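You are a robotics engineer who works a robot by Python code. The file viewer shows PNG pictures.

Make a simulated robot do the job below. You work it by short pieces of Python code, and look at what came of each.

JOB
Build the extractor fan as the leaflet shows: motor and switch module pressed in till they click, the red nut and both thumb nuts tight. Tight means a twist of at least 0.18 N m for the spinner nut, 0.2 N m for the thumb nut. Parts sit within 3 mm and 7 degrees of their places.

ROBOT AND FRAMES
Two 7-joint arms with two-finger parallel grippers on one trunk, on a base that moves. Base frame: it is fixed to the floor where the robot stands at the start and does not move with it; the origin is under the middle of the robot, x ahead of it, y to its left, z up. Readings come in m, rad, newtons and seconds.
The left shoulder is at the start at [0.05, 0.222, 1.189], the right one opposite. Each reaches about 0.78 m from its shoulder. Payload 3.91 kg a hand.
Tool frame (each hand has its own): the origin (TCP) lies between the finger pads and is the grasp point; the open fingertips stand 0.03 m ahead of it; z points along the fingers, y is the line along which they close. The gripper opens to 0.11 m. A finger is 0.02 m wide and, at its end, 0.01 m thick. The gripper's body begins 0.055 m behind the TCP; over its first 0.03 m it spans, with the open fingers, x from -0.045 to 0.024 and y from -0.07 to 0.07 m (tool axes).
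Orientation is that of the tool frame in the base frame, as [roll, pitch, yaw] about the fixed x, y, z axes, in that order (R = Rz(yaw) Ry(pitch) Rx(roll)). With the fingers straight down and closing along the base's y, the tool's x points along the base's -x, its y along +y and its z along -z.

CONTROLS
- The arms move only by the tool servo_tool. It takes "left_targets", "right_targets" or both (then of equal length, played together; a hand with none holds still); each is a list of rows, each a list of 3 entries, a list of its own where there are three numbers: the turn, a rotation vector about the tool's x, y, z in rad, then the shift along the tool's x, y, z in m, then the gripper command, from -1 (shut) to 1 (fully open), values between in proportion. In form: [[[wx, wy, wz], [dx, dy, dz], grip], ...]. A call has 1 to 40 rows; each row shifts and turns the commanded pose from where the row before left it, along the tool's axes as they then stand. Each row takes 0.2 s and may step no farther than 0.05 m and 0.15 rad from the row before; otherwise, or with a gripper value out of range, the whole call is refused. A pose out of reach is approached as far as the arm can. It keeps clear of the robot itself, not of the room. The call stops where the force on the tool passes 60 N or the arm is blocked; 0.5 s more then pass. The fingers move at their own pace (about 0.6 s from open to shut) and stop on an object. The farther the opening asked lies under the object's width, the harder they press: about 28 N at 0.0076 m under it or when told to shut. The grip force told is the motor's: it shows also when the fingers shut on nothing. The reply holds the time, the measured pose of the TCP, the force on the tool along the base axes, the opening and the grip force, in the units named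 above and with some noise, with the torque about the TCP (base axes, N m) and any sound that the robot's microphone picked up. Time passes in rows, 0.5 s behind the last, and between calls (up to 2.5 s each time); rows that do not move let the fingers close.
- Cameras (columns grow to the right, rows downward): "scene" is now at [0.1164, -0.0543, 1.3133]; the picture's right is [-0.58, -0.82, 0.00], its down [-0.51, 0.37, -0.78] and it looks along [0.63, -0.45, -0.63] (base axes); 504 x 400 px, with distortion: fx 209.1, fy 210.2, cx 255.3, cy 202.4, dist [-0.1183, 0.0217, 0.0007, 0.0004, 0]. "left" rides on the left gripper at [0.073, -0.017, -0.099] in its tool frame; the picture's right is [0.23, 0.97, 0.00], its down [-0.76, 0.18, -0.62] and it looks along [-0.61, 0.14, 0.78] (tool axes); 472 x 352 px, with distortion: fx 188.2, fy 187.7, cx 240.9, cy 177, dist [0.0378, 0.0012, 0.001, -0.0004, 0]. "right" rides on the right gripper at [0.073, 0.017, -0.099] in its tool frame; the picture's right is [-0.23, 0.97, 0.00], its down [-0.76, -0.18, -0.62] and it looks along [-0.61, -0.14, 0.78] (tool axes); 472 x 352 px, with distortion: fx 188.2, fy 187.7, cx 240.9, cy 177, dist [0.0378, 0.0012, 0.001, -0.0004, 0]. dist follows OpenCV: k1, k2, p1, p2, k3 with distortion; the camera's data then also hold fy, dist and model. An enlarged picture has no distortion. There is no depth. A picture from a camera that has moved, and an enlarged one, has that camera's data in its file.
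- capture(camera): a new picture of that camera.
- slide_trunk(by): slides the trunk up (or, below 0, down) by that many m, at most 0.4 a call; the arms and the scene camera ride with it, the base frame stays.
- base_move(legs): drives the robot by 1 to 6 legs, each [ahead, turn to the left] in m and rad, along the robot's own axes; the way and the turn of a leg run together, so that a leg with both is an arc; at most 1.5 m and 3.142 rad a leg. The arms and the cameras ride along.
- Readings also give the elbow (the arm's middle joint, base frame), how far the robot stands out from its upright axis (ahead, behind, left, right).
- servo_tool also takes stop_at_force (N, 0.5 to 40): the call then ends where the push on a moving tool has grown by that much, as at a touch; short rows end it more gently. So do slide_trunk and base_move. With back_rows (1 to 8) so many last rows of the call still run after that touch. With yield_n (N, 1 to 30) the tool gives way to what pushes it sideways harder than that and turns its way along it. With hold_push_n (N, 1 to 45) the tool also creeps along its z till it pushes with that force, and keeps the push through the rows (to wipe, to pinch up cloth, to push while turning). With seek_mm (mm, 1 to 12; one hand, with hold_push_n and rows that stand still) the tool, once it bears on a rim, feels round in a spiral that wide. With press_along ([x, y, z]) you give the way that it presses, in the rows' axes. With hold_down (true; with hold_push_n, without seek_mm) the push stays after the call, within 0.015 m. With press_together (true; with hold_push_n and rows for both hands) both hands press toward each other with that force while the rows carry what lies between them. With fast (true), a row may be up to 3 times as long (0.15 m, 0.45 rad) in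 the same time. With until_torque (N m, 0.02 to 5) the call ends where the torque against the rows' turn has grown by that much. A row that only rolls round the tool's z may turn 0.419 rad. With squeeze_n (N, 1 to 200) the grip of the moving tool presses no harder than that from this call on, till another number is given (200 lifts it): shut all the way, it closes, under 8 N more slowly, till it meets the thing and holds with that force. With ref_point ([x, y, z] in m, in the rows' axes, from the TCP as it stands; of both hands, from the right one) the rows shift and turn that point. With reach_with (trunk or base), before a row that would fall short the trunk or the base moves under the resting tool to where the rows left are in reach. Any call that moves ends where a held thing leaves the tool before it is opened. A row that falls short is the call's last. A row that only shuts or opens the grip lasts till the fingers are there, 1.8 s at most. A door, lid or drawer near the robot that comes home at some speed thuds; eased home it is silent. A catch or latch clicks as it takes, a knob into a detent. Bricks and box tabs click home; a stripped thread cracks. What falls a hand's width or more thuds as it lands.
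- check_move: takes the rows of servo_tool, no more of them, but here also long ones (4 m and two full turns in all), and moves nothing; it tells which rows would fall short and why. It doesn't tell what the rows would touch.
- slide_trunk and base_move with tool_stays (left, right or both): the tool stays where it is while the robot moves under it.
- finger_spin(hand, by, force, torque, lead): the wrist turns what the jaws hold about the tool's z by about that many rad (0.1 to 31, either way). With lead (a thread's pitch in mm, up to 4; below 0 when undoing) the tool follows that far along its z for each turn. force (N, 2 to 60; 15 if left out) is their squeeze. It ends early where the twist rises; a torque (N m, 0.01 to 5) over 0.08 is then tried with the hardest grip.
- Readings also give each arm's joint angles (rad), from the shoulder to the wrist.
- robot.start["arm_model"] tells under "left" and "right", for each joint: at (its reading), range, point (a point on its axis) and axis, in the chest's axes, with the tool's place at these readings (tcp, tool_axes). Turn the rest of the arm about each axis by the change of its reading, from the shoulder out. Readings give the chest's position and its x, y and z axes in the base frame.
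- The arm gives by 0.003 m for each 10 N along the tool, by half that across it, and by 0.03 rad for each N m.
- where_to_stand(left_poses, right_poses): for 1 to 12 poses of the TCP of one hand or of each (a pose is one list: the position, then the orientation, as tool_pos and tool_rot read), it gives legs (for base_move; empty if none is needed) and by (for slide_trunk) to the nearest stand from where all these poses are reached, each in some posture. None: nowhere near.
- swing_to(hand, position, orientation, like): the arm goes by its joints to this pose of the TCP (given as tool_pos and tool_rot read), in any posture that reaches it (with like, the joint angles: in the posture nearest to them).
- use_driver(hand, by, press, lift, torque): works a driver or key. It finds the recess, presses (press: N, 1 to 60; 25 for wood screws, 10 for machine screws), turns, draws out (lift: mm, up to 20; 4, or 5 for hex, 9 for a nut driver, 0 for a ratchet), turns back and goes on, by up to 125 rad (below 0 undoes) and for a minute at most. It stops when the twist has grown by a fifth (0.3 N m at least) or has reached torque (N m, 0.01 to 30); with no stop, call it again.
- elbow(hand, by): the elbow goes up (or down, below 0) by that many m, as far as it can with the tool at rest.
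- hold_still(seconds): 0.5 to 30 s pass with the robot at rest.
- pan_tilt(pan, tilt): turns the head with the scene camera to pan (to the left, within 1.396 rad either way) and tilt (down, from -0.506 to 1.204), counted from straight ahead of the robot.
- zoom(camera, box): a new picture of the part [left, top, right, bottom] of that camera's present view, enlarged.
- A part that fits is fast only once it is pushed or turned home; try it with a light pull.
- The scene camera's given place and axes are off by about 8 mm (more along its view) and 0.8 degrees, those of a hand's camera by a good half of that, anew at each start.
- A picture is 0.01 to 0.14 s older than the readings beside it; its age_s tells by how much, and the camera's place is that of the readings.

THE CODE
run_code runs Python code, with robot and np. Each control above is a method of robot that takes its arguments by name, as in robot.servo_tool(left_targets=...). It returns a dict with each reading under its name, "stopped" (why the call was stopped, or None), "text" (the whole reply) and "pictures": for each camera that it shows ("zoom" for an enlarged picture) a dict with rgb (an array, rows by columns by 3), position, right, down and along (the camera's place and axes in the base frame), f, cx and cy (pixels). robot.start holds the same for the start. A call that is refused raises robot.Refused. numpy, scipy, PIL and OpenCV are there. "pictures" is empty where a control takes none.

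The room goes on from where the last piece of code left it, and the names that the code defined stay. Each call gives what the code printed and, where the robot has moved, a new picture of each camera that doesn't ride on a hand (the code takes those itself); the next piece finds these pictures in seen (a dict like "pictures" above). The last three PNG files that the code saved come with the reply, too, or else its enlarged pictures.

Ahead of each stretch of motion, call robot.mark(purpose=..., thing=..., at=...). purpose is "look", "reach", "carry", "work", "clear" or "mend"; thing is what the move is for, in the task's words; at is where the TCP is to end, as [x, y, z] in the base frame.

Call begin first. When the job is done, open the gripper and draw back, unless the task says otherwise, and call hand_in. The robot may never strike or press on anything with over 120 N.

Request:
begin()

```text
The code runs in /workdir/runs/start0.
time: 0.0
left_tool_pos: [0.4003, -0.0463, 1.1679]
left_tool_rot: [-3.14, -0.001, -3.141]
left_wrist_force: [-1.4, 0.0, 0.6]
left_moment: [0.01, -0.01, -0.02]
left_opening: 0.1099
left_gripper_force: 0.0
left_joint angles: [2.016, 0.086, -1.566, 1.405, 2.004, -1.682, 1.346]
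left_elbow: [0.317, 0.2265, 1.3178]
right_tool_pos: [0.2511, -0.3682, 1.205]
right_tool_rot: [-3.141, 0.0, 3.142]
right_wrist_force: [0.4, 0.1, -0.1]
right_moment: [-0.03, 0.04, 0.01]
right_opening: 0.1099
right_gripper_force: 0.1
right_joint angles: [0.482, 1.869, 0.154, 2.112, 2.173, -1.948, 0.609]
right_elbow: [0.0289, -0.507, 1.2784]
trunk travel left (down, up): [-0.431, 0.052]
robot x, y, heading: [-0.002, -0.0008, -0.003]
stands out: [0.446, 0.293, 0.293, 0.576]
chest position: [-0.0007, -0.001, 1.1887]
chest axes: [[1.0, 0.0, 0.0], [0.0, 1.0, 0.0], [0.0, 0.0, 1.0]]
head pan, tilt: [-0.618, 0.682]
at 0 s; pictures: scene
```

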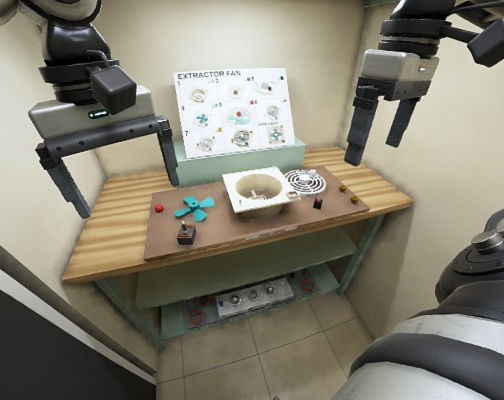

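```python
from PIL import Image
import cv2
def save(p,name,scale=1):
    im=Image.fromarray(p['rgb'])
    if scale!=1: im=im.resize((int(im.width*scale),int(im.height*scale)),Image.LANCZOS)
    im.save(name)
r=robot.zoom(camera='scene',box=[168,60,300,165]); p=r['pictures']['zoom']; print(p['rgb'].shape,{k:v for k,v in p.items() if k!='rgb'}); save(p,'leaf.png',2)
r=robot.zoom(camera='scene',box=[135,160,260,260]); save(r['pictures']['zoom'],'a.png',2)
r=robot.zoom(camera='scene',box=[215,140,375,250]); save(r['pictures']['zoom'],'b.png',2)
print(robot.start.keys()); print(robot.start['arm_model'])
```

```text
(396, 504, 3) {'position': array([ 0.1164, -0.0543,  1.3133]), 'right': array([-0.5793, -0.8151,  0.    ]), 'down': array([-0.5142,  0.3655, -0.7759]), 'along': array([ 0.6324, -0.4495, -0.6309]), 'f': 711.3, 'cx': 332.1, 'cy': 522.8, 'age_s': 0.029}
dict_keys(['stopped', 'text', 'time', 'left_tool_pos', 'left_tool_rot', 'left_wrist_force', 'left_moment', 'left_opening', 'left_gripper_force', 'left_joint angles', 'left_elbow', 'right_tool_pos', 'right_tool_rot', 'right_wrist_force', 'right_moment', 'right_opening', 'right_gripper_force', 'right_joint angles', 'right_elbow', 'trunk travel left (down, up)', 'robot x, y, heading', 'stands out', 'chest position', 'chest axes', 'head pan, tilt', 'pictures', 'arm_model'])
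{'left': {'at': [2.01533, 0.08482, -1.56539, 1.40429, 2.00294, -1.68302, 1.34617], 'range': [[-1.15192, 2.96706], [-0.40143, 2.56563], [-2.56563, 2.56563], [0.03491, 2.51327], [-2.86234, 2.86234], [-2.00713, 2.00713], [-3.00197, 3.00197]], 'point': [[0.05, 0.1578, 0.0], [0.05, 0.2222, 0.0], [0.1303, 0.2298, 0.0383], [0.3192, 0.2275, 0.1284], [0.3572, 0.1432, 0.147], [0.4007, -0.0464, 0.1689], [0.4007, -0.0464, 0.1139]], 'axis': [[0.0, -1.0, 0.0], [-0.4301, 0.0, 0.9028], [-0.8995, -0.0848, -0.4286], [0.4305, -0.0054, -0.9026], [-0.2223, 0.9685, -0.1118], [-0.9747, -0.2237, 0.0004], [0.0004, 0.0, 1.0]], 'slides': [False, False, False, False, False, False, False], 'tcp': [0.4006, -0.0464, -0.0211], 'tool_axes': [[-1.0, -0.0009, 0.0004], [-0.0009, 1.0, 0.0], [-0.0004, 0.0, -1.0]]}, 'right': {'at': [0.48101, 1.86977, 0.15429, 2.11202, 2.17346, -1.94796, 0.60929], 'range': [[-1.15192, 2.96706], [-0.40143, 2.56563], [-2.56563, 2.56563], [0.03491, 2.51327], [-2.86234, 2.86234], [-2.00713, 2.00713], [-3.00197, 3.00197]], 'point': [[0.05, -0.1578, 0.0], [0.05, -0.2222, 0.0], [0.0378, -0.3076, 0.0233], [0.0256, -0.5057, 0.0895], [0.1019, -0.4727, 0.134], [0.2513, -0.3687, 0.2062], [0.2513, -0.3686, 0.1512]], 'axis': [[0.0, -1.0, 0.0], [-0.8865, 0.0, -0.4627], [-0.1363, -0.9556, 0.2611], [-0.5732, 0.291, 0.766], [0.7627, 0.5312, 0.3689], [0.5717, -0.8205, -0.0005], [0.0003, 0.0008, -1.0]], 'slides': [False, False, False, False, False, False, False], 'tcp': [0.2513, -0.3685, 0.0162], 'tool_axes': [[-1.0, 0.0008, -0.0003], [0.0008, 1.0, 0.0008], [0.0003, 0.0008, -1.0]]}}
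at 0 s; pictures: leaf.png, a.png, b.png
```

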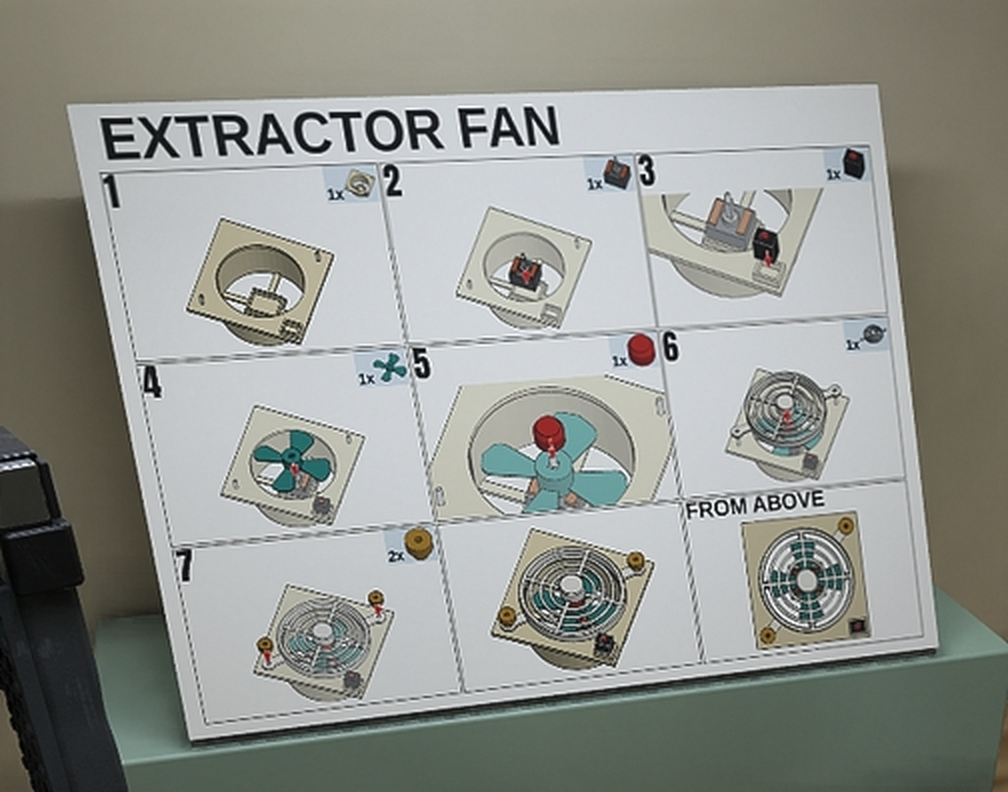

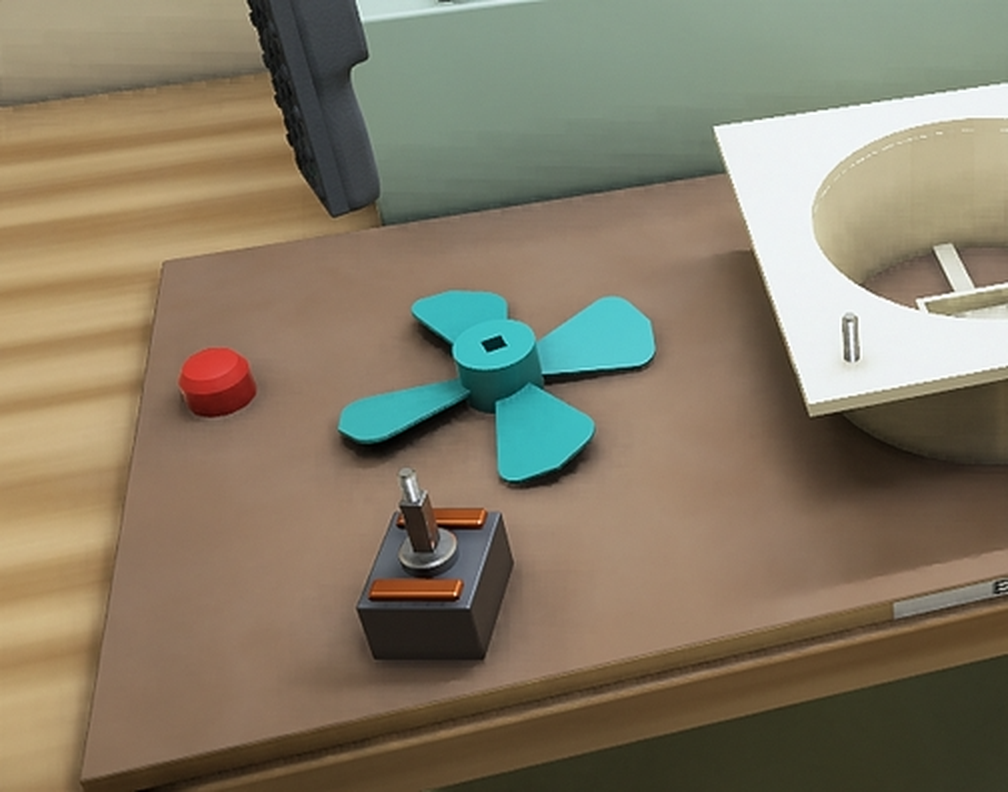

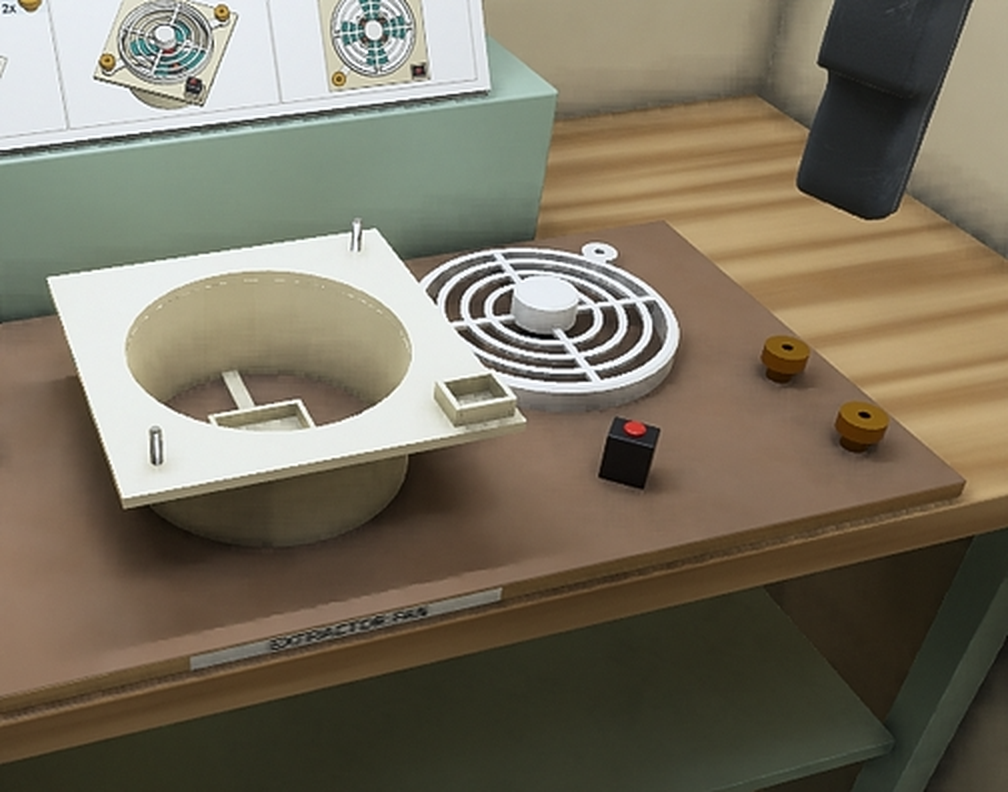

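```python
def Z(cam,box,name=None,scale=2):
    r=robot.zoom(camera=cam,box=[int(round(b)) for b in box]); p=r['pictures']['zoom']
    if name: save(p,name,scale)
    return p
ims=[]
for box in [[178,80,218,112],[215,77,255,109],[249,75,289,107],[180,103,220,135],[217,100,257,132],[252,96,292,128],[183,126,223,158],[220,122,260,154],[254,119,294,151]]:
    p=Z('scene',box); ims.append(cv2.resize(p['rgb'],(504,400)))
Image.fromarray(np.hstack(ims[:3])).save('l1.png');Image.fromarray(np.hstack(ims[3:6])).save('l2.png');Image.fromarray(np.hstack(ims[6:])).save('l3.png')
```

```text
at 0 s; pictures: l1.png, l2.png, l3.png
```

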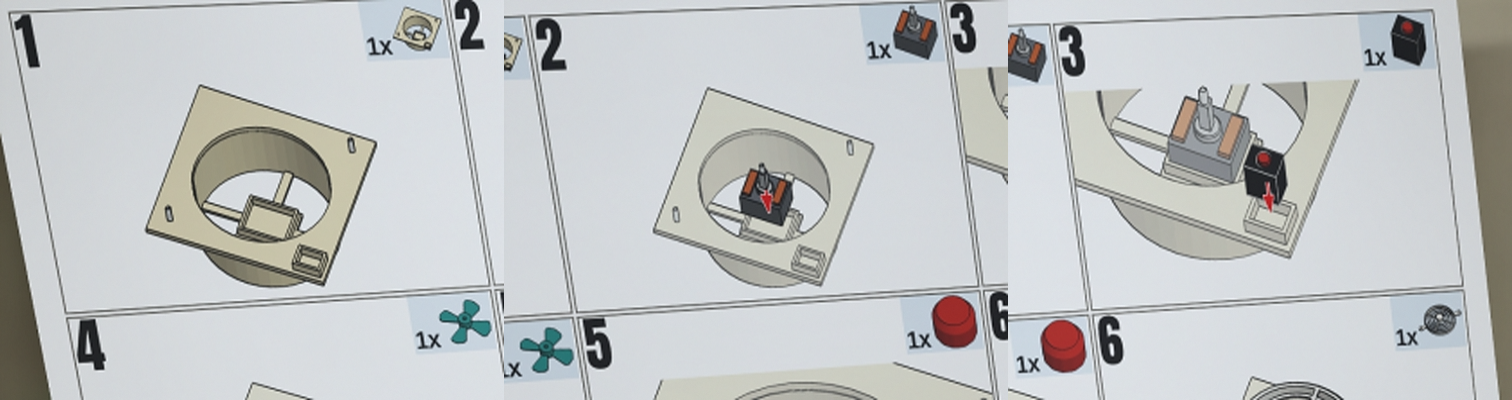

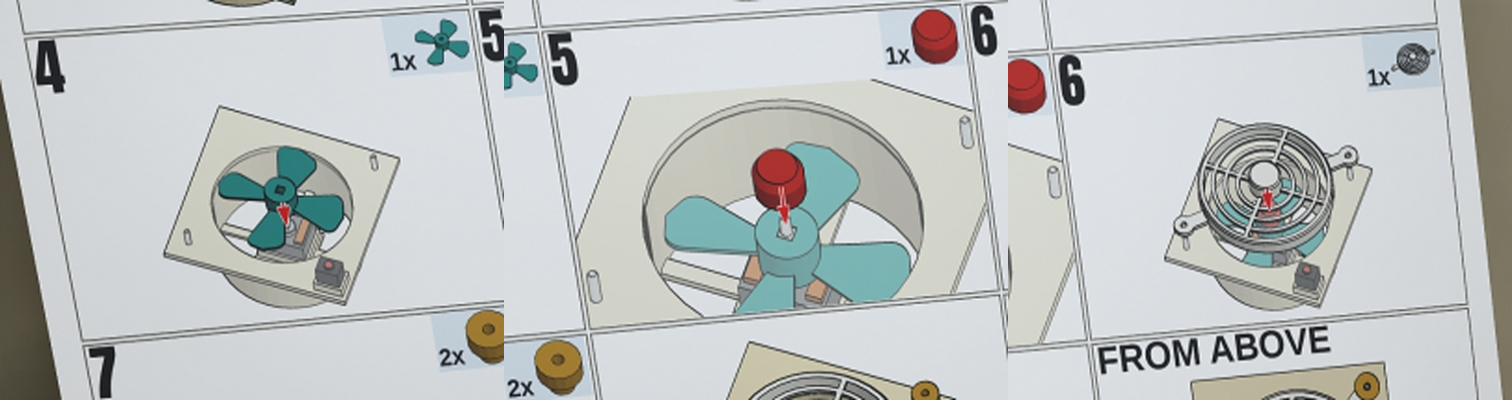

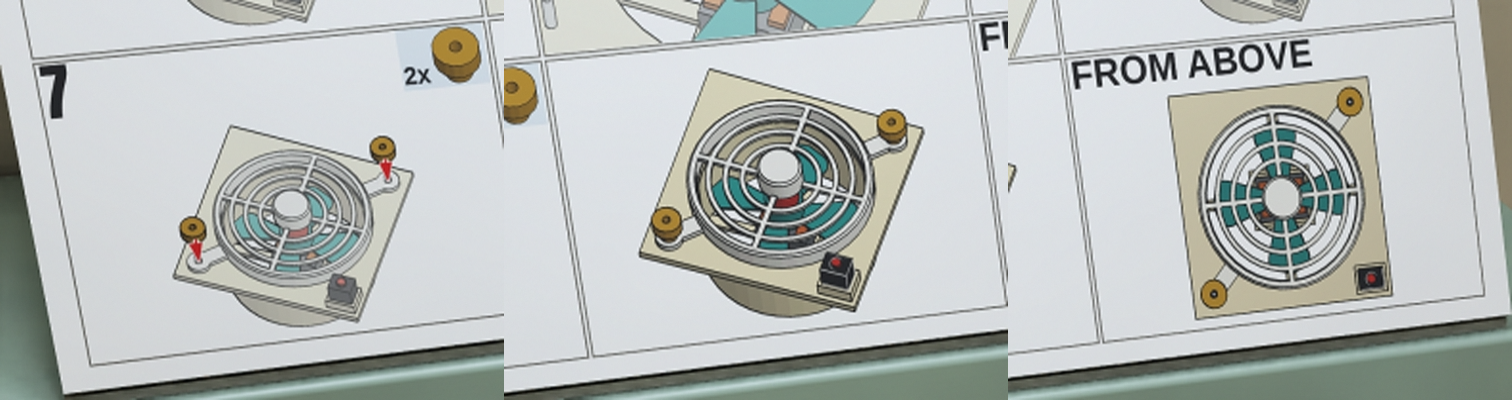

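```python
S0=robot.capture(camera='scene')['pictures']['scene']
L0=robot.capture(camera='left')['pictures']['left']
R0=robot.capture(camera='right')['pictures']['right']
for p in (S0,L0,R0): print({k:v for k,v in p.items() if k!='rgb'})
save(S0,'s.png',2);save(L0,'l.png',2);save(R0,'r.png',2)
```

```text
{'position': array([ 0.1164, -0.0543,  1.3133]), 'right': array([-0.5793, -0.8151,  0.    ]), 'down': array([-0.5142,  0.3655, -0.7759]), 'along': array([ 0.6324, -0.4495, -0.6309]), 'f': 209.1, 'cx': 255.3, 'cy': 202.4, 'fy': 210.2, 'dist': array([-0.1183,  0.0217,  0.0007,  0.0004,  0.    ]), 'model': 'radial', 'age_s': 0.029}
{'position': array([ 0.3268, -0.0643,  1.2667]), 'right': array([-2.279e-01,  9.736e-01,  3.000e-04]), 'down': array([0.7614, 0.178 , 0.6234]), 'along': array([ 0.607 ,  0.1423, -0.7819]), 'f': 188.2, 'cx': 240.9, 'cy': 177.0, 'fy': 187.7, 'dist': array([ 0.0378,  0.0012,  0.001 , -0.0004,  0.    ]), 'model': 'radial', 'age_s': 0.04}
{'position': array([ 0.1777, -0.3521,  1.3052]), 'right': array([2.284e-01, 9.736e-01, 3.000e-04]), 'down': array([ 0.761 , -0.1787,  0.6236]), 'along': array([ 0.6072, -0.1422, -0.7817]), 'f': 188.2, 'cx': 240.9, 'cy': 177.0, 'fy': 187.7, 'dist': array([ 0.0378,  0.0012,  0.001 , -0.0004,  0.    ]), 'model': 'radial', 'age_s': 0.042}
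at 0 s; pictures: s.png, l.png, r.png
```

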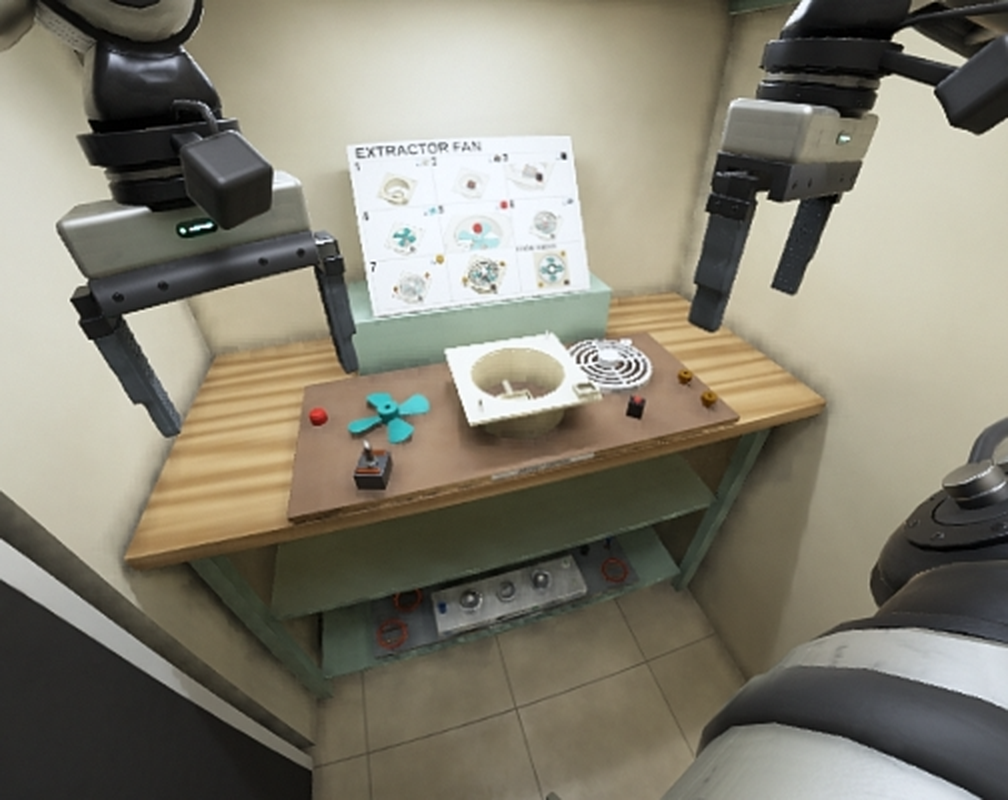

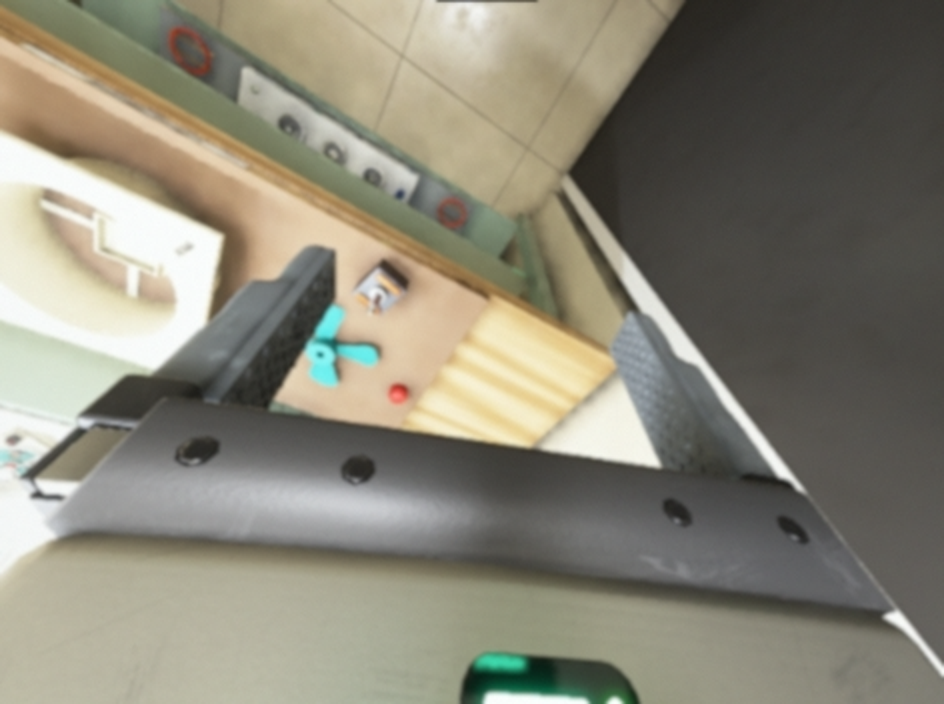

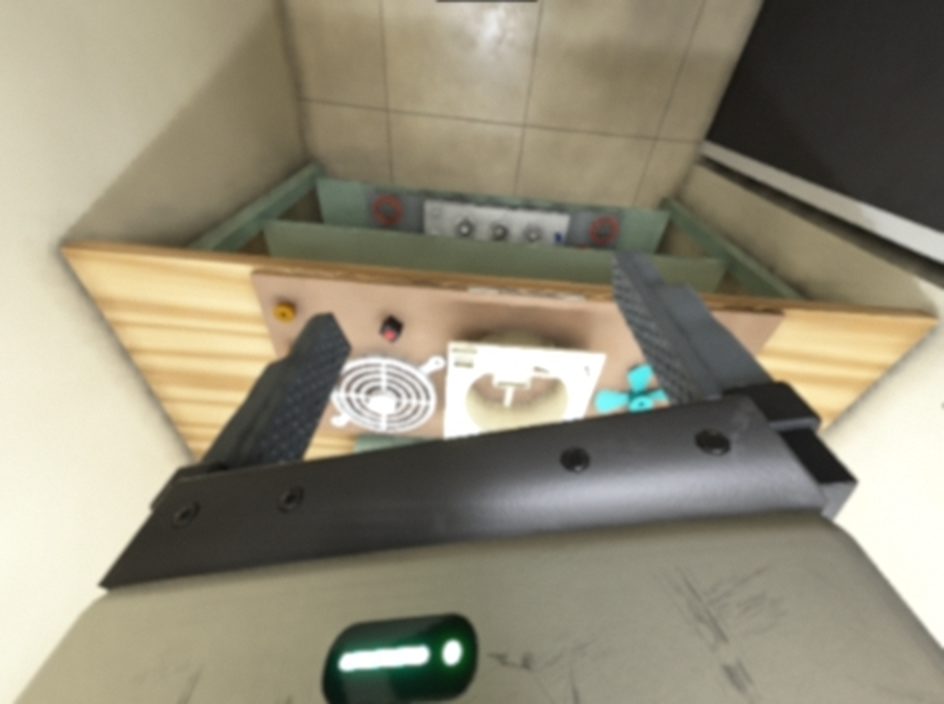

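```python
from scipy.spatial.transform import Rotation as Rot
from scipy.optimize import least_squares
from PIL import ImageDraw
np.set_printoptions(precision=4,suppress=True,linewidth=150)
def camR(p): return np.array([p['right'],p['down'],p['along']]).T
def ray(p,u,v):
    fy=p.get('fy',p['f'])
    if 'dist' in p and p['dist'] is not None:
        K=np.array([[p['f'],0,p['cx']],[0,fy,p['cy']],[0,0,1.]])
        x,y=cv2.undistortPointsIter(np.array([[[u,v]]],float),K,np.array(p['dist'],float),None,None,(3,100,1e-9))[0,0]
    else: x,y=(u-p['cx'])/p['f'],(v-p['cy'])/fy
    d=camR(p)@np.array([x,y,1.]); return np.array(p['position'],float),d/np.linalg.norm(d)
def proj(p,X):
    X=np.atleast_2d(np.array(X,float)); c=(X-p['position'])@np.linalg.inv(camR(p)).T
    fy=p.get('fy',p['f'])
    K=np.array([[p['f'],0,p['cx']],[0,fy,p['cy']],[0,0,1.]])
    d=np.array(p['dist'],float) if p.get('dist') is not None else np.zeros(5)
    return cv2.projectPoints(c,np.zeros(3),np.zeros(3),K,d)[0][:,0]
def onz(p,u,v,z):
    o,d=ray(p,u,v); return o+d*(z-o[2])/d[2]
def tri(obs):
    A=np.zeros((3,3));b=np.zeros(3);rs=[ray(*o) for o in obs]
    for o,d in rs:
        M=np.eye(3)-np.outer(d,d);A+=M;b+=M@o
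    X=np.linalg.solve(A,b)
    return X,np.array([np.linalg.norm(np.cross(X-o,d)) for o,d in rs])
def up(p,s=2):
    q=dict(p); q['rgb']=cv2.resize(p['rgb'],None,fx=s,fy=s,interpolation=cv2.INTER_CUBIC)
    q['f']=p['f']*s; q['cx']=(p['cx']+.5)*s-.5; q['cy']=(p['cy']+.5)*s-.5
    if 'fy' in p: q['fy']=p['fy']*s
    return q
def Z(cam,box,name=None,s=2):
    p=robot.zoom(camera=cam,box=[int(round(b)) for b in box])['pictures']['zoom']
    q=up(p,s); q['cam']=cam
    if name: save(q,name)
    return q
zl=Z('left',[0,50,220,215],'l.png'); zr=Z('right',[120,110,345,275],'r.png'); zs=Z('scene',[135,110,385,308],'s.png')
for p in (zl,zr,zs): print(p['rgb'].shape,p['f'],p['cx'],p['cy'])
```

```text
(702, 944, 3) 808.2 995.5 538.7
(702, 944, 3) 800.8 506.3 287.1
(792, 1008, 3) 779.0 484.3 368.7
at 0 s; pictures: l.png, r.png, s.png
```

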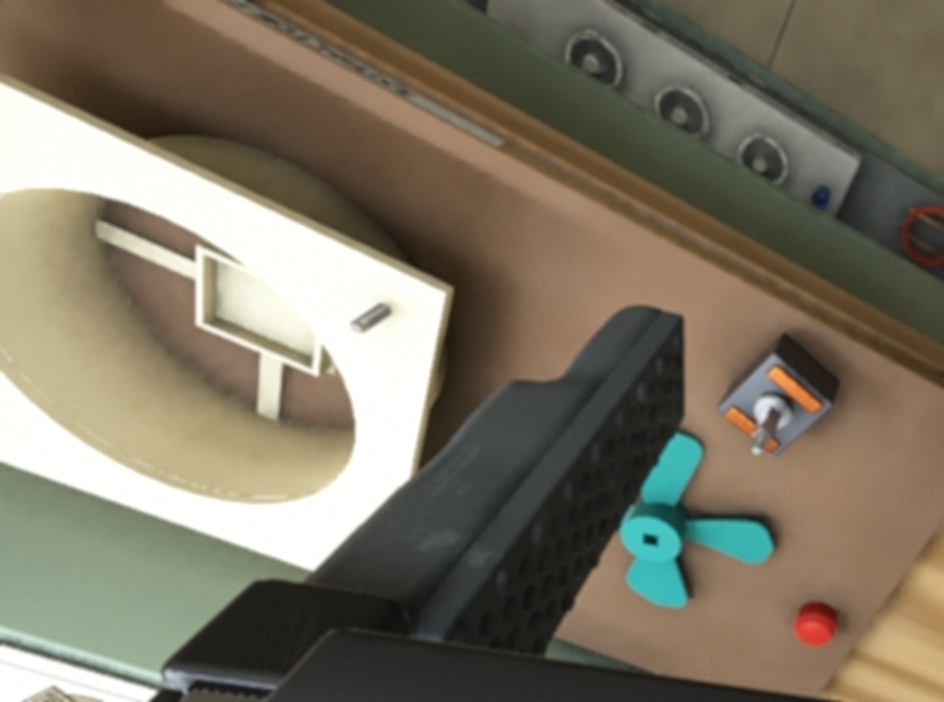

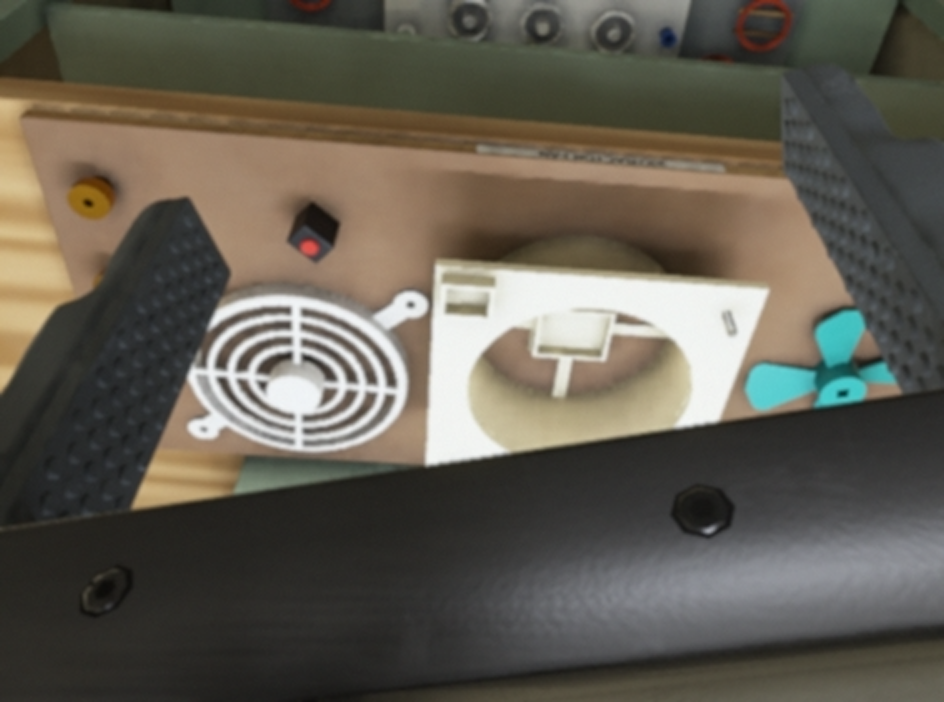

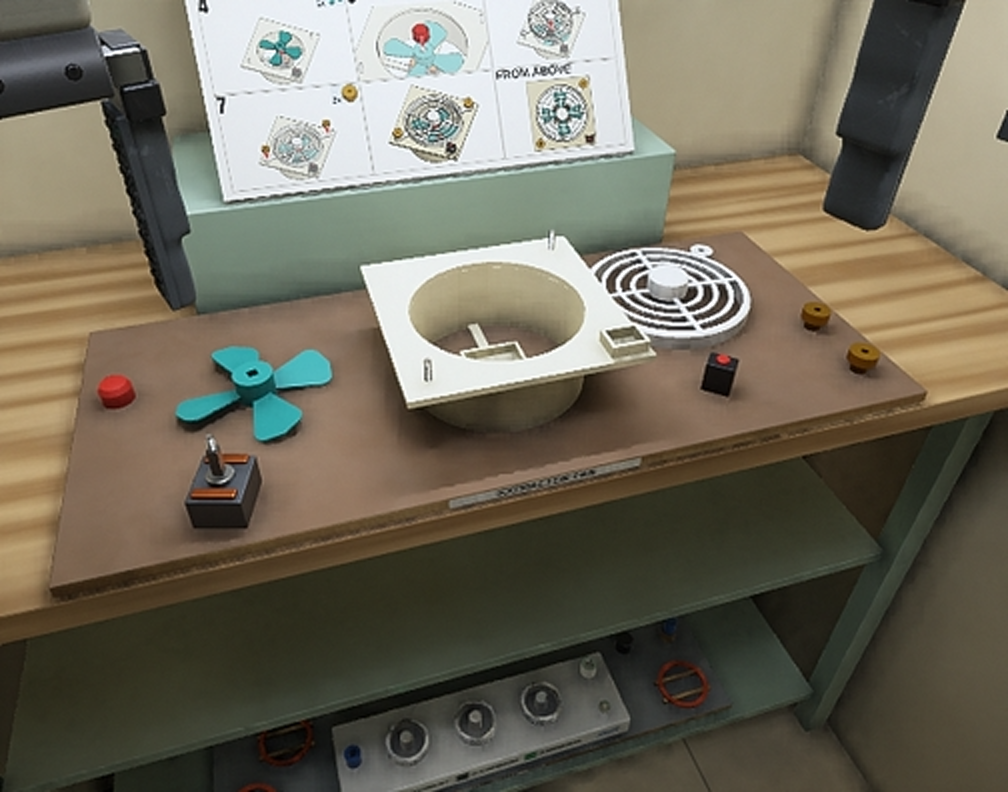

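```python
pts={
'flangeFL':[(zs,407,403),(zl,447,292),(zr,768,290)],
'flangeFR':[(zs,655,351),(zr,436,264)],
'flangeBL':[(zs,360,267),(zl,404,600)],
'imp hole':[(zs,253,373),(zl,650,540),(zr,842,393)],
'red top':[(zs,114,384),(zl,815,628)],
'motor tip':[(zs,210,438),(zl,756,451)],
'stud FL top':[(zs,427,361),(zl,356,327),(zr,732,334)],
'switch btn':[(zs,723,358),(zr,309,247)],
'thumb1':[(zs,864,350),(zr,88,203)],
'grille hub':[(zs,668,275),(zr,293,394)],
'grille ear':[(zs,701,249),(zr,203,429)],
'matFR':[(zs,926,393),(zr,22,117)],
'label L':[(zs,449,504),(zl,503,143),(zr,724,168)],
'seat BL':[(zs,462,353),(zl,317,373),(zr,606,360)],
'seat BR':[(zs,518,342),(zl,197,324),(zr,531,355)],
}
for k,o in pts.items(): print(k,*tri(o))
```

```text
flangeFL [ 0.5145 -0.2658  0.9199] [0.0031 0.0024 0.0013]
flangeFR [ 0.4454 -0.458   0.9247] [0.001 0.001]
flangeBL [ 0.7577 -0.3522  0.8852] [0.0009 0.0009]
imp hole [ 0.6832 -0.2009  0.8671] [0.0028 0.0043 0.0015]
red top [ 0.761  -0.0952  0.8494] [0.0015 0.0015]
motor tip [ 0.5788 -0.1325  0.9045] [0.0023 0.0023]
stud FL top [ 0.5272 -0.293   0.9407] [0.0036 0.0034 0.0007]
switch btn [ 0.4422 -0.5467  0.8806] [0.0029 0.0029]
thumb1 [ 0.3843 -0.6781  0.8677] [0.0037 0.0037]
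grille hub [ 0.5721 -0.6124  0.8769] [0.0021 0.0021]
grille ear [ 0.6174 -0.7181  0.8511] [0.0027 0.0027]
matFR [ 0.329  -0.7041  0.8408] [0.0047 0.0047]
label L [ 0.4725 -0.2732  0.8389] [0.0033 0.0026 0.0015]
seat BL [ 0.6076 -0.3761  0.8618] [0.0052 0.0047 0.0015]
seat BR [ 0.5922 -0.4312  0.8598] [0.0048 0.0049 0.0013]
at 0 s; pictures: none, as the robot has not moved
```

```python
S2,L2,R2=up(S0),up(L0),up(R0)
FL,_=tri([(S2,125,558),(L2,616,366),(R2,938,320)]);FR,_=tri([(S2,828,400),(R2,62,248)])
print(FL,FR,np.linalg.norm(FL-FR),np.degrees(np.arctan2(*(FL-FR)[[0,1]])))
th=np.radians(-18.8); Bx=np.array([np.cos(th),np.sin(th),0]);By=np.array([-np.sin(th),np.cos(th),0])
def B(X): return np.array([X@Bx,X@By,X[2]])
print(B(FL),B(FR))
for n,p,u,v in [('rw',S2,690,590),('rw',S2,750,680),('lw',S2,318,705),('lw',S2,312,770),('rw',R2,303,150),('rw',R2,283,10),('lw',R2,680,190),('lw',R2,702,150),('door',R2,762,5),('lw',L2,565,178),('door',L2,682,3)]:
    print(n,B(onz(p,u,v,0)))
for k,o in pts.items(): print(k,B(tri(o)[0]))
for n,u,v in [('backL',215,355),('backR',682,293),('boxL',357,372),('boxR',606,335)]: print(n,B(onz(S2,u,v,0.83)))
```

```text
[0.6503 0.23   0.8166] [ 0.2498 -0.9059  0.84  ] 1.2047111751814277 19.421436758001033
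[0.5415 0.4273 0.8166] [ 0.5284 -0.7771  0.84  ]
rw [ 0.5774 -0.7689  0.    ]
rw [ 0.274  -0.7805  0.    ]
lw [0.5713 0.4143 0.    ]
lw [0.4177 0.4296 0.    ]
rw [ 0.5739 -0.7965  0.    ]
rw [ 0.2646 -0.7782  0.    ]
lw [0.5728 0.3983 0.    ]
lw [0.4571 0.414  0.    ]
door [0.1446 0.4071 0.    ]
lw [0.453  0.4249 0.    ]
door [0.0098 0.4124 0.    ]
flangeFL [ 0.5727 -0.0858  0.9199]
flangeFR [ 0.5692 -0.29    0.9247]
flangeBL [ 0.8308 -0.0893  0.8852]
imp hole [0.7115 0.03   0.8671]
red top [0.7511 0.1551 0.8494]
motor tip [0.5906 0.061  0.9045]
stud FL top [ 0.5935 -0.1075  0.9407]
switch btn [ 0.5948 -0.3751  0.8806]
thumb1 [ 0.5823 -0.518   0.8677]
grille hub [ 0.7389 -0.3953  0.8769]
grille ear [ 0.8159 -0.4808  0.8511]
matFR [ 0.5383 -0.5605  0.8408]
label L [ 0.5354 -0.1064  0.8389]
seat BL [ 0.6964 -0.1602  0.8618]
seat BR [ 0.6995 -0.2174  0.8598]
backL [1.0705 0.422  0.83  ]
backR [ 1.0421 -0.7947  0.83  ]
boxL [0.8927 0.0908 0.83  ]
boxR [ 0.882  -0.4699  0.83  ]
at 0 s; pictures: none, as the robot has not moved
```

```python
V={}
V['s0_h']=Z('scene',[218,160,310,233]); V['s0_l']=Z('scene',[140,185,225,253]); V['s0_r']=Z('scene',[280,155,372,228])
V['l0_h']=Z('left',[0,60,150,190]); V['l0_l']=Z('left',[135,120,255,210])
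V['r0_h']=Z('right',[210,150,320,232]); V['r0_r']=Z('right',[120,130,240,220])
r=robot.capture(camera='left'); print(r.keys()); print(r['text'])
for k,p in V.items(): print(k,p['position'],p['along'])
th=np.radians(-19.4); Bx=np.array([np.cos(th),np.sin(th),0]);By=np.array([-np.sin(th),np.cos(th),0])
stand=0.21*Bx-0.145*By; a=np.arctan2(stand[1],stand[0]); dist=np.linalg.norm(stand); print(stand,a,dist)
Rz=lambda t: Rot.from_euler('z',t).as_matrix()
robot.mark(purpose='reach',thing='motor',at=list(stand+Rz(th)@np.array([0.4003,-0.0463,1.1679])))
r=robot.base_move(legs=[[0,float(a)]]); print(r['text'])
```

```text
dict_keys(['stopped', 'text', 'taken', 'pictures'])
taken
s0_h [ 0.1164 -0.0543  1.3133] [ 0.6324 -0.4495 -0.6309]
s0_l [ 0.1164 -0.0543  1.3133] [ 0.6324 -0.4495 -0.6309]
s0_r [ 0.1164 -0.0543  1.3133] [ 0.6324 -0.4495 -0.6309]
l0_h [ 0.3268 -0.0643  1.2667] [ 0.607   0.1423 -0.7819]
l0_l [ 0.3268 -0.0643  1.2667] [ 0.607   0.1423 -0.7819]
r0_h [ 0.1777 -0.3521  1.3052] [ 0.6072 -0.1422 -0.7817]
r0_r [ 0.1777 -0.3521  1.3052] [ 0.6072 -0.1422 -0.7817]
[ 0.1499 -0.2065  0.    ] -0.9428993817531296 0.2551960031034969
time: 3.0
left_tool_pos: [0.2008, -0.3494, 1.167]
left_tool_rot: [-3.141, 0.0, 2.206]
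left_wrist_force: [0.5, 0.1, 0.6]
left_moment: [-0.01, 0.02, 0.02]
left_opening: 0.1099
left_gripper_force: 0.1
left_joint angles: [2.014, 0.084, -1.564, 1.405, 2.002, -1.682, 1.347]
left_elbow: [0.3749, -0.122, 1.318]
right_tool_pos: [-0.1491, -0.4209, 1.2051]
right_tool_rot: [3.139, -0.002, 2.204]
right_wrist_force: [0.1, -0.2, 0.8]
right_moment: [-0.04, -0.01, 0.0]
right_opening: 0.1099
right_gripper_force: 0.1
right_joint angles: [0.482, 1.869, 0.154, 2.11, 2.171, -1.948, 0.607]
right_elbow: [-0.3926, -0.3193, 1.2782]
trunk travel left (down, up): [-0.431, 0.052]
robot x, y, heading: [0.0011, 0.001, -0.935]
stands out: [0.446, 0.293, 0.293, 0.577]
chest position: [-0.0008, -0.001, 1.1887]
chest axes: [[0.5928, -0.8053, 0.0001], [0.8053, 0.5928, 0.0001], [-0.0001, 0.0, 1.0]]
head pan, tilt: [-0.618, 0.682]
at 3 s; pictures: scene, 024_zoom.png, 025_zoom.png, 026_zoom.png
```

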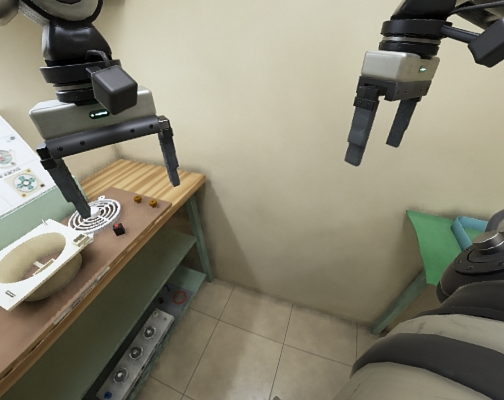

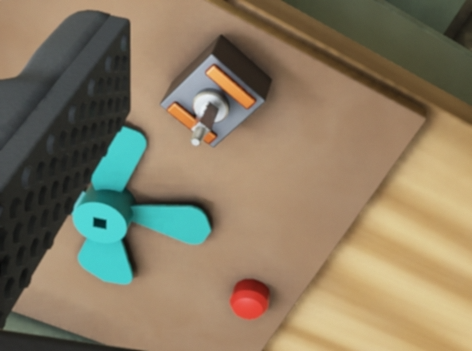

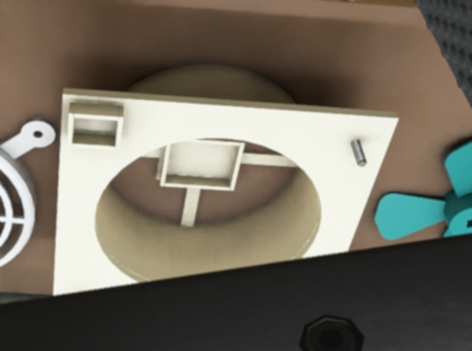

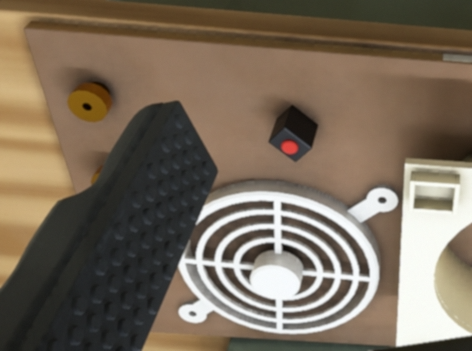

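```python
S1=seen['scene']
print(B(onz(S1,375,333,0)))
for z in (0.5,0.6,0.7,0.8): print(z,B(onz(S1,406,210,z)),B(onz(S1,428,284,z)))
V['s1_h']=Z('scene',[0,190,160,317],'s.png')
L1=robot.capture(camera='left')['pictures']['left'];R1=robot.capture(camera='right')['pictures']['right']
save(L1,'l.png',2);save(R1,'r.png',2)
```

```text
[-0.461  -0.7283  0.    ]
0.5 [-0.4987 -1.3072  0.5   ] [-0.509  -0.7784  0.5   ]
0.6 [-0.4293 -1.1601  0.6   ] [-0.4384 -0.6963  0.6   ]
0.7 [-0.3599 -1.0129  0.7   ] [-0.3677 -0.6141  0.7   ]
0.8 [-0.2905 -0.8658  0.8   ] [-0.2971 -0.532   0.8   ]
at 3 s; pictures: s.png, l.png, r.png
```

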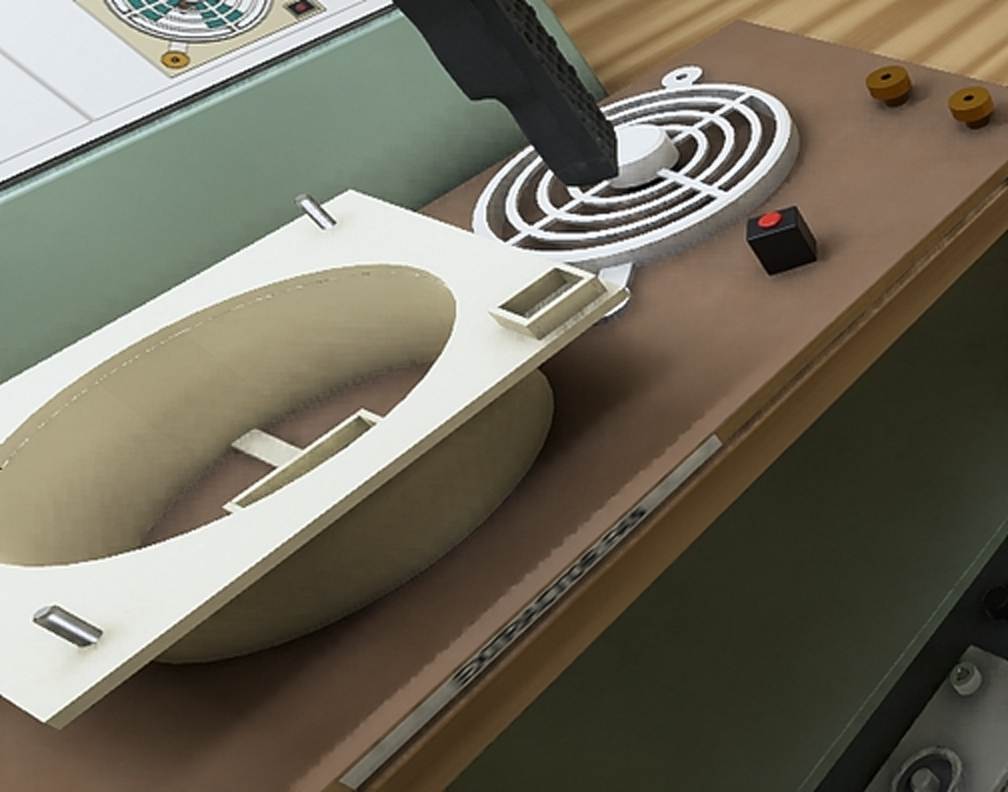

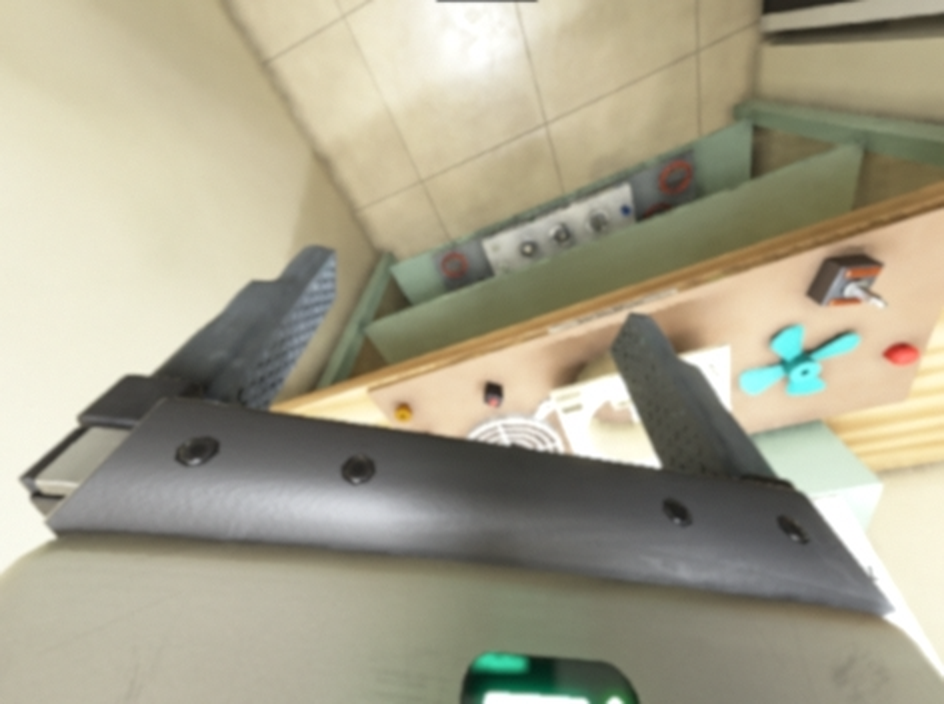

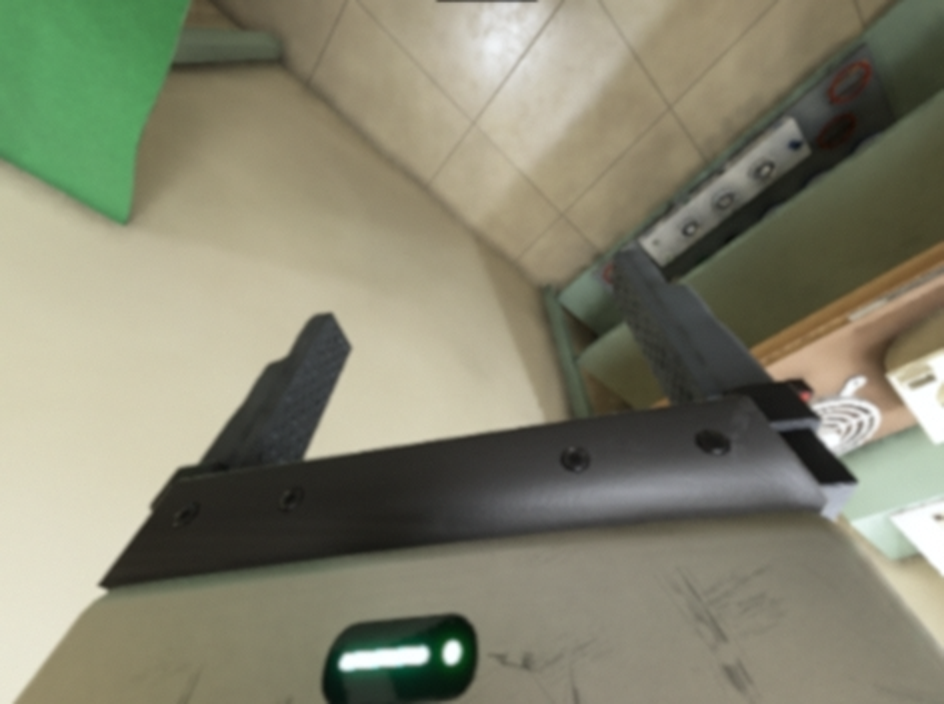

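```python
V['l1_l']=Z('left',[340,110,472,209]); V['l1_r']=Z('left',[175,150,310,251],'l.png')
r=robot.base_move(legs=[[float(dist),0],[0,float(th+0.935)]]); print(r['text'])
robot.mark(purpose='look',thing='housing and parts',at=list(r['left_tool_pos']))
r=robot.pan_tilt(pan=-0.05,tilt=0.9); print(r['text'])
```

```text
time: 6.6
left_tool_pos: [0.5118, -0.3862, 1.1668]
left_tool_rot: [3.14, 0.0, 2.792]
left_wrist_force: [0.3, -0.4, 0.3]
left_moment: [-0.01, -0.01, -0.02]
left_opening: 0.1099
left_gripper_force: 0.1
left_joint angles: [2.014, 0.084, -1.564, 1.401, 2.002, -1.684, 1.346]
left_elbow: [0.5264, -0.102, 1.3179]
right_tool_pos: [0.2622, -0.6388, 1.2057]
right_tool_rot: [3.141, -0.001, 2.791]
right_wrist_force: [0.3, -0.4, 1.0]
right_moment: [0.03, -0.03, -0.02]
right_opening: 0.1099
right_gripper_force: 0.1
right_joint angles: [0.482, 1.869, 0.154, 2.108, 2.171, -1.95, 0.606]
right_elbow: [0.004, -0.691, 1.2771]
trunk travel left (down, up): [-0.431, 0.052]
robot x, y, heading: [0.1544, -0.2059, -0.349]
stands out: [0.446, 0.293, 0.293, 0.577]
chest position: [0.1513, -0.2049, 1.1884]
chest axes: [[0.9393, -0.343, 0.0001], [0.343, 0.9393, 0.0003], [-0.0002, -0.0003, 1.0]]
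head pan, tilt: [-0.618, 0.682]
time: 8.0
left_tool_pos: [0.5122, -0.3857, 1.1668]
left_tool_rot: [3.14, 0.0, 2.792]
left_wrist_force: [0.2, -0.7, -0.2]
left_moment: [-0.02, -0.03, 0.01]
left_opening: 0.1099
left_gripper_force: 0.1
left_joint angles: [2.014, 0.084, -1.564, 1.401, 2.002, -1.684, 1.346]
left_elbow: [0.5264, -0.102, 1.3179]
right_tool_pos: [0.2627, -0.6384, 1.2058]
right_tool_rot: [3.141, -0.001, 2.791]
right_wrist_force: [0.1, 0.9, 0.3]
right_moment: [-0.01, 0.0, -0.01]
right_opening: 0.1099
right_gripper_force: 0.0
right_joint angles: [0.48, 1.869, 0.154, 2.108, 2.171, -1.95, 0.606]
right_elbow: [0.0027, -0.69, 1.28]
trunk travel left (down, up): [-0.431, 0.052]
robot x, y, heading: [0.1545, -0.2059, -0.347]
stands out: [0.446, 0.293, 0.293, 0.576]
chest position: [0.1515, -0.2046, 1.1884]
chest axes: [[0.9395, -0.3425, 0.0], [0.3425, 0.9395, 0.0], [0.0, 0.0, 1.0]]
head pan, tilt: [-0.049, 0.901]
at 8 s; pictures: scene, l.png
```

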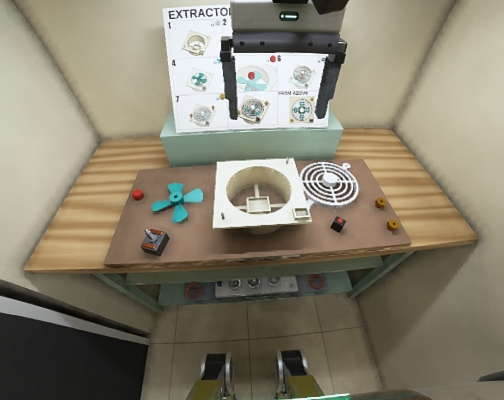

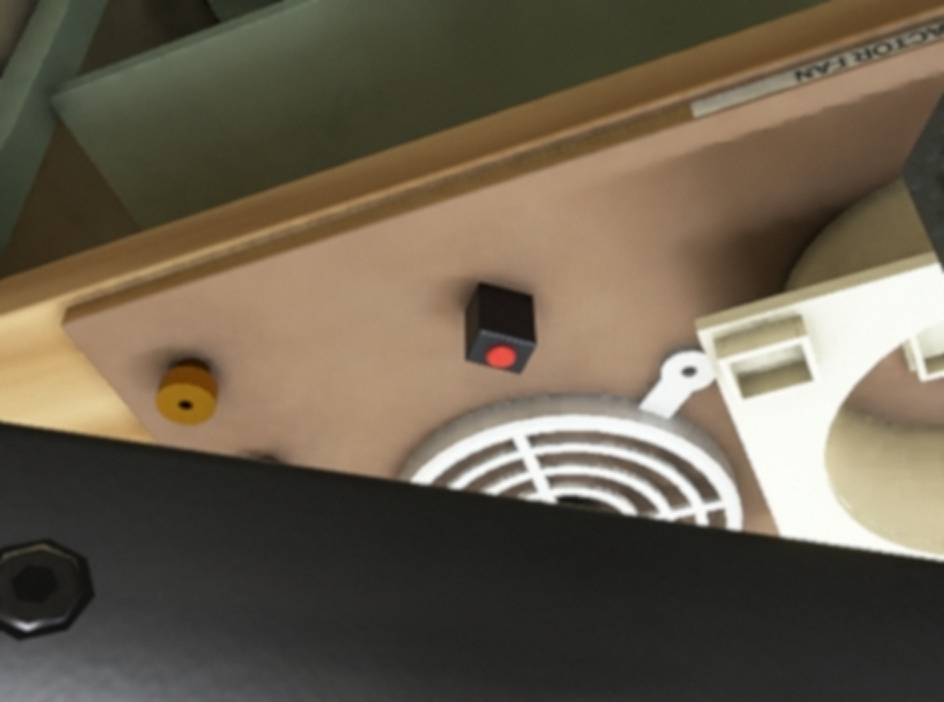

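```python
last=r
V['s2_h']=Z('scene',[205,150,320,241],'a.png'); V['s2_l']=Z('scene',[110,172,220,259],'b.png'); V['s2_r']=Z('scene',[295,150,410,241],'c.png')
```

```text
at 8 s; pictures: a.png, b.png, c.png
```

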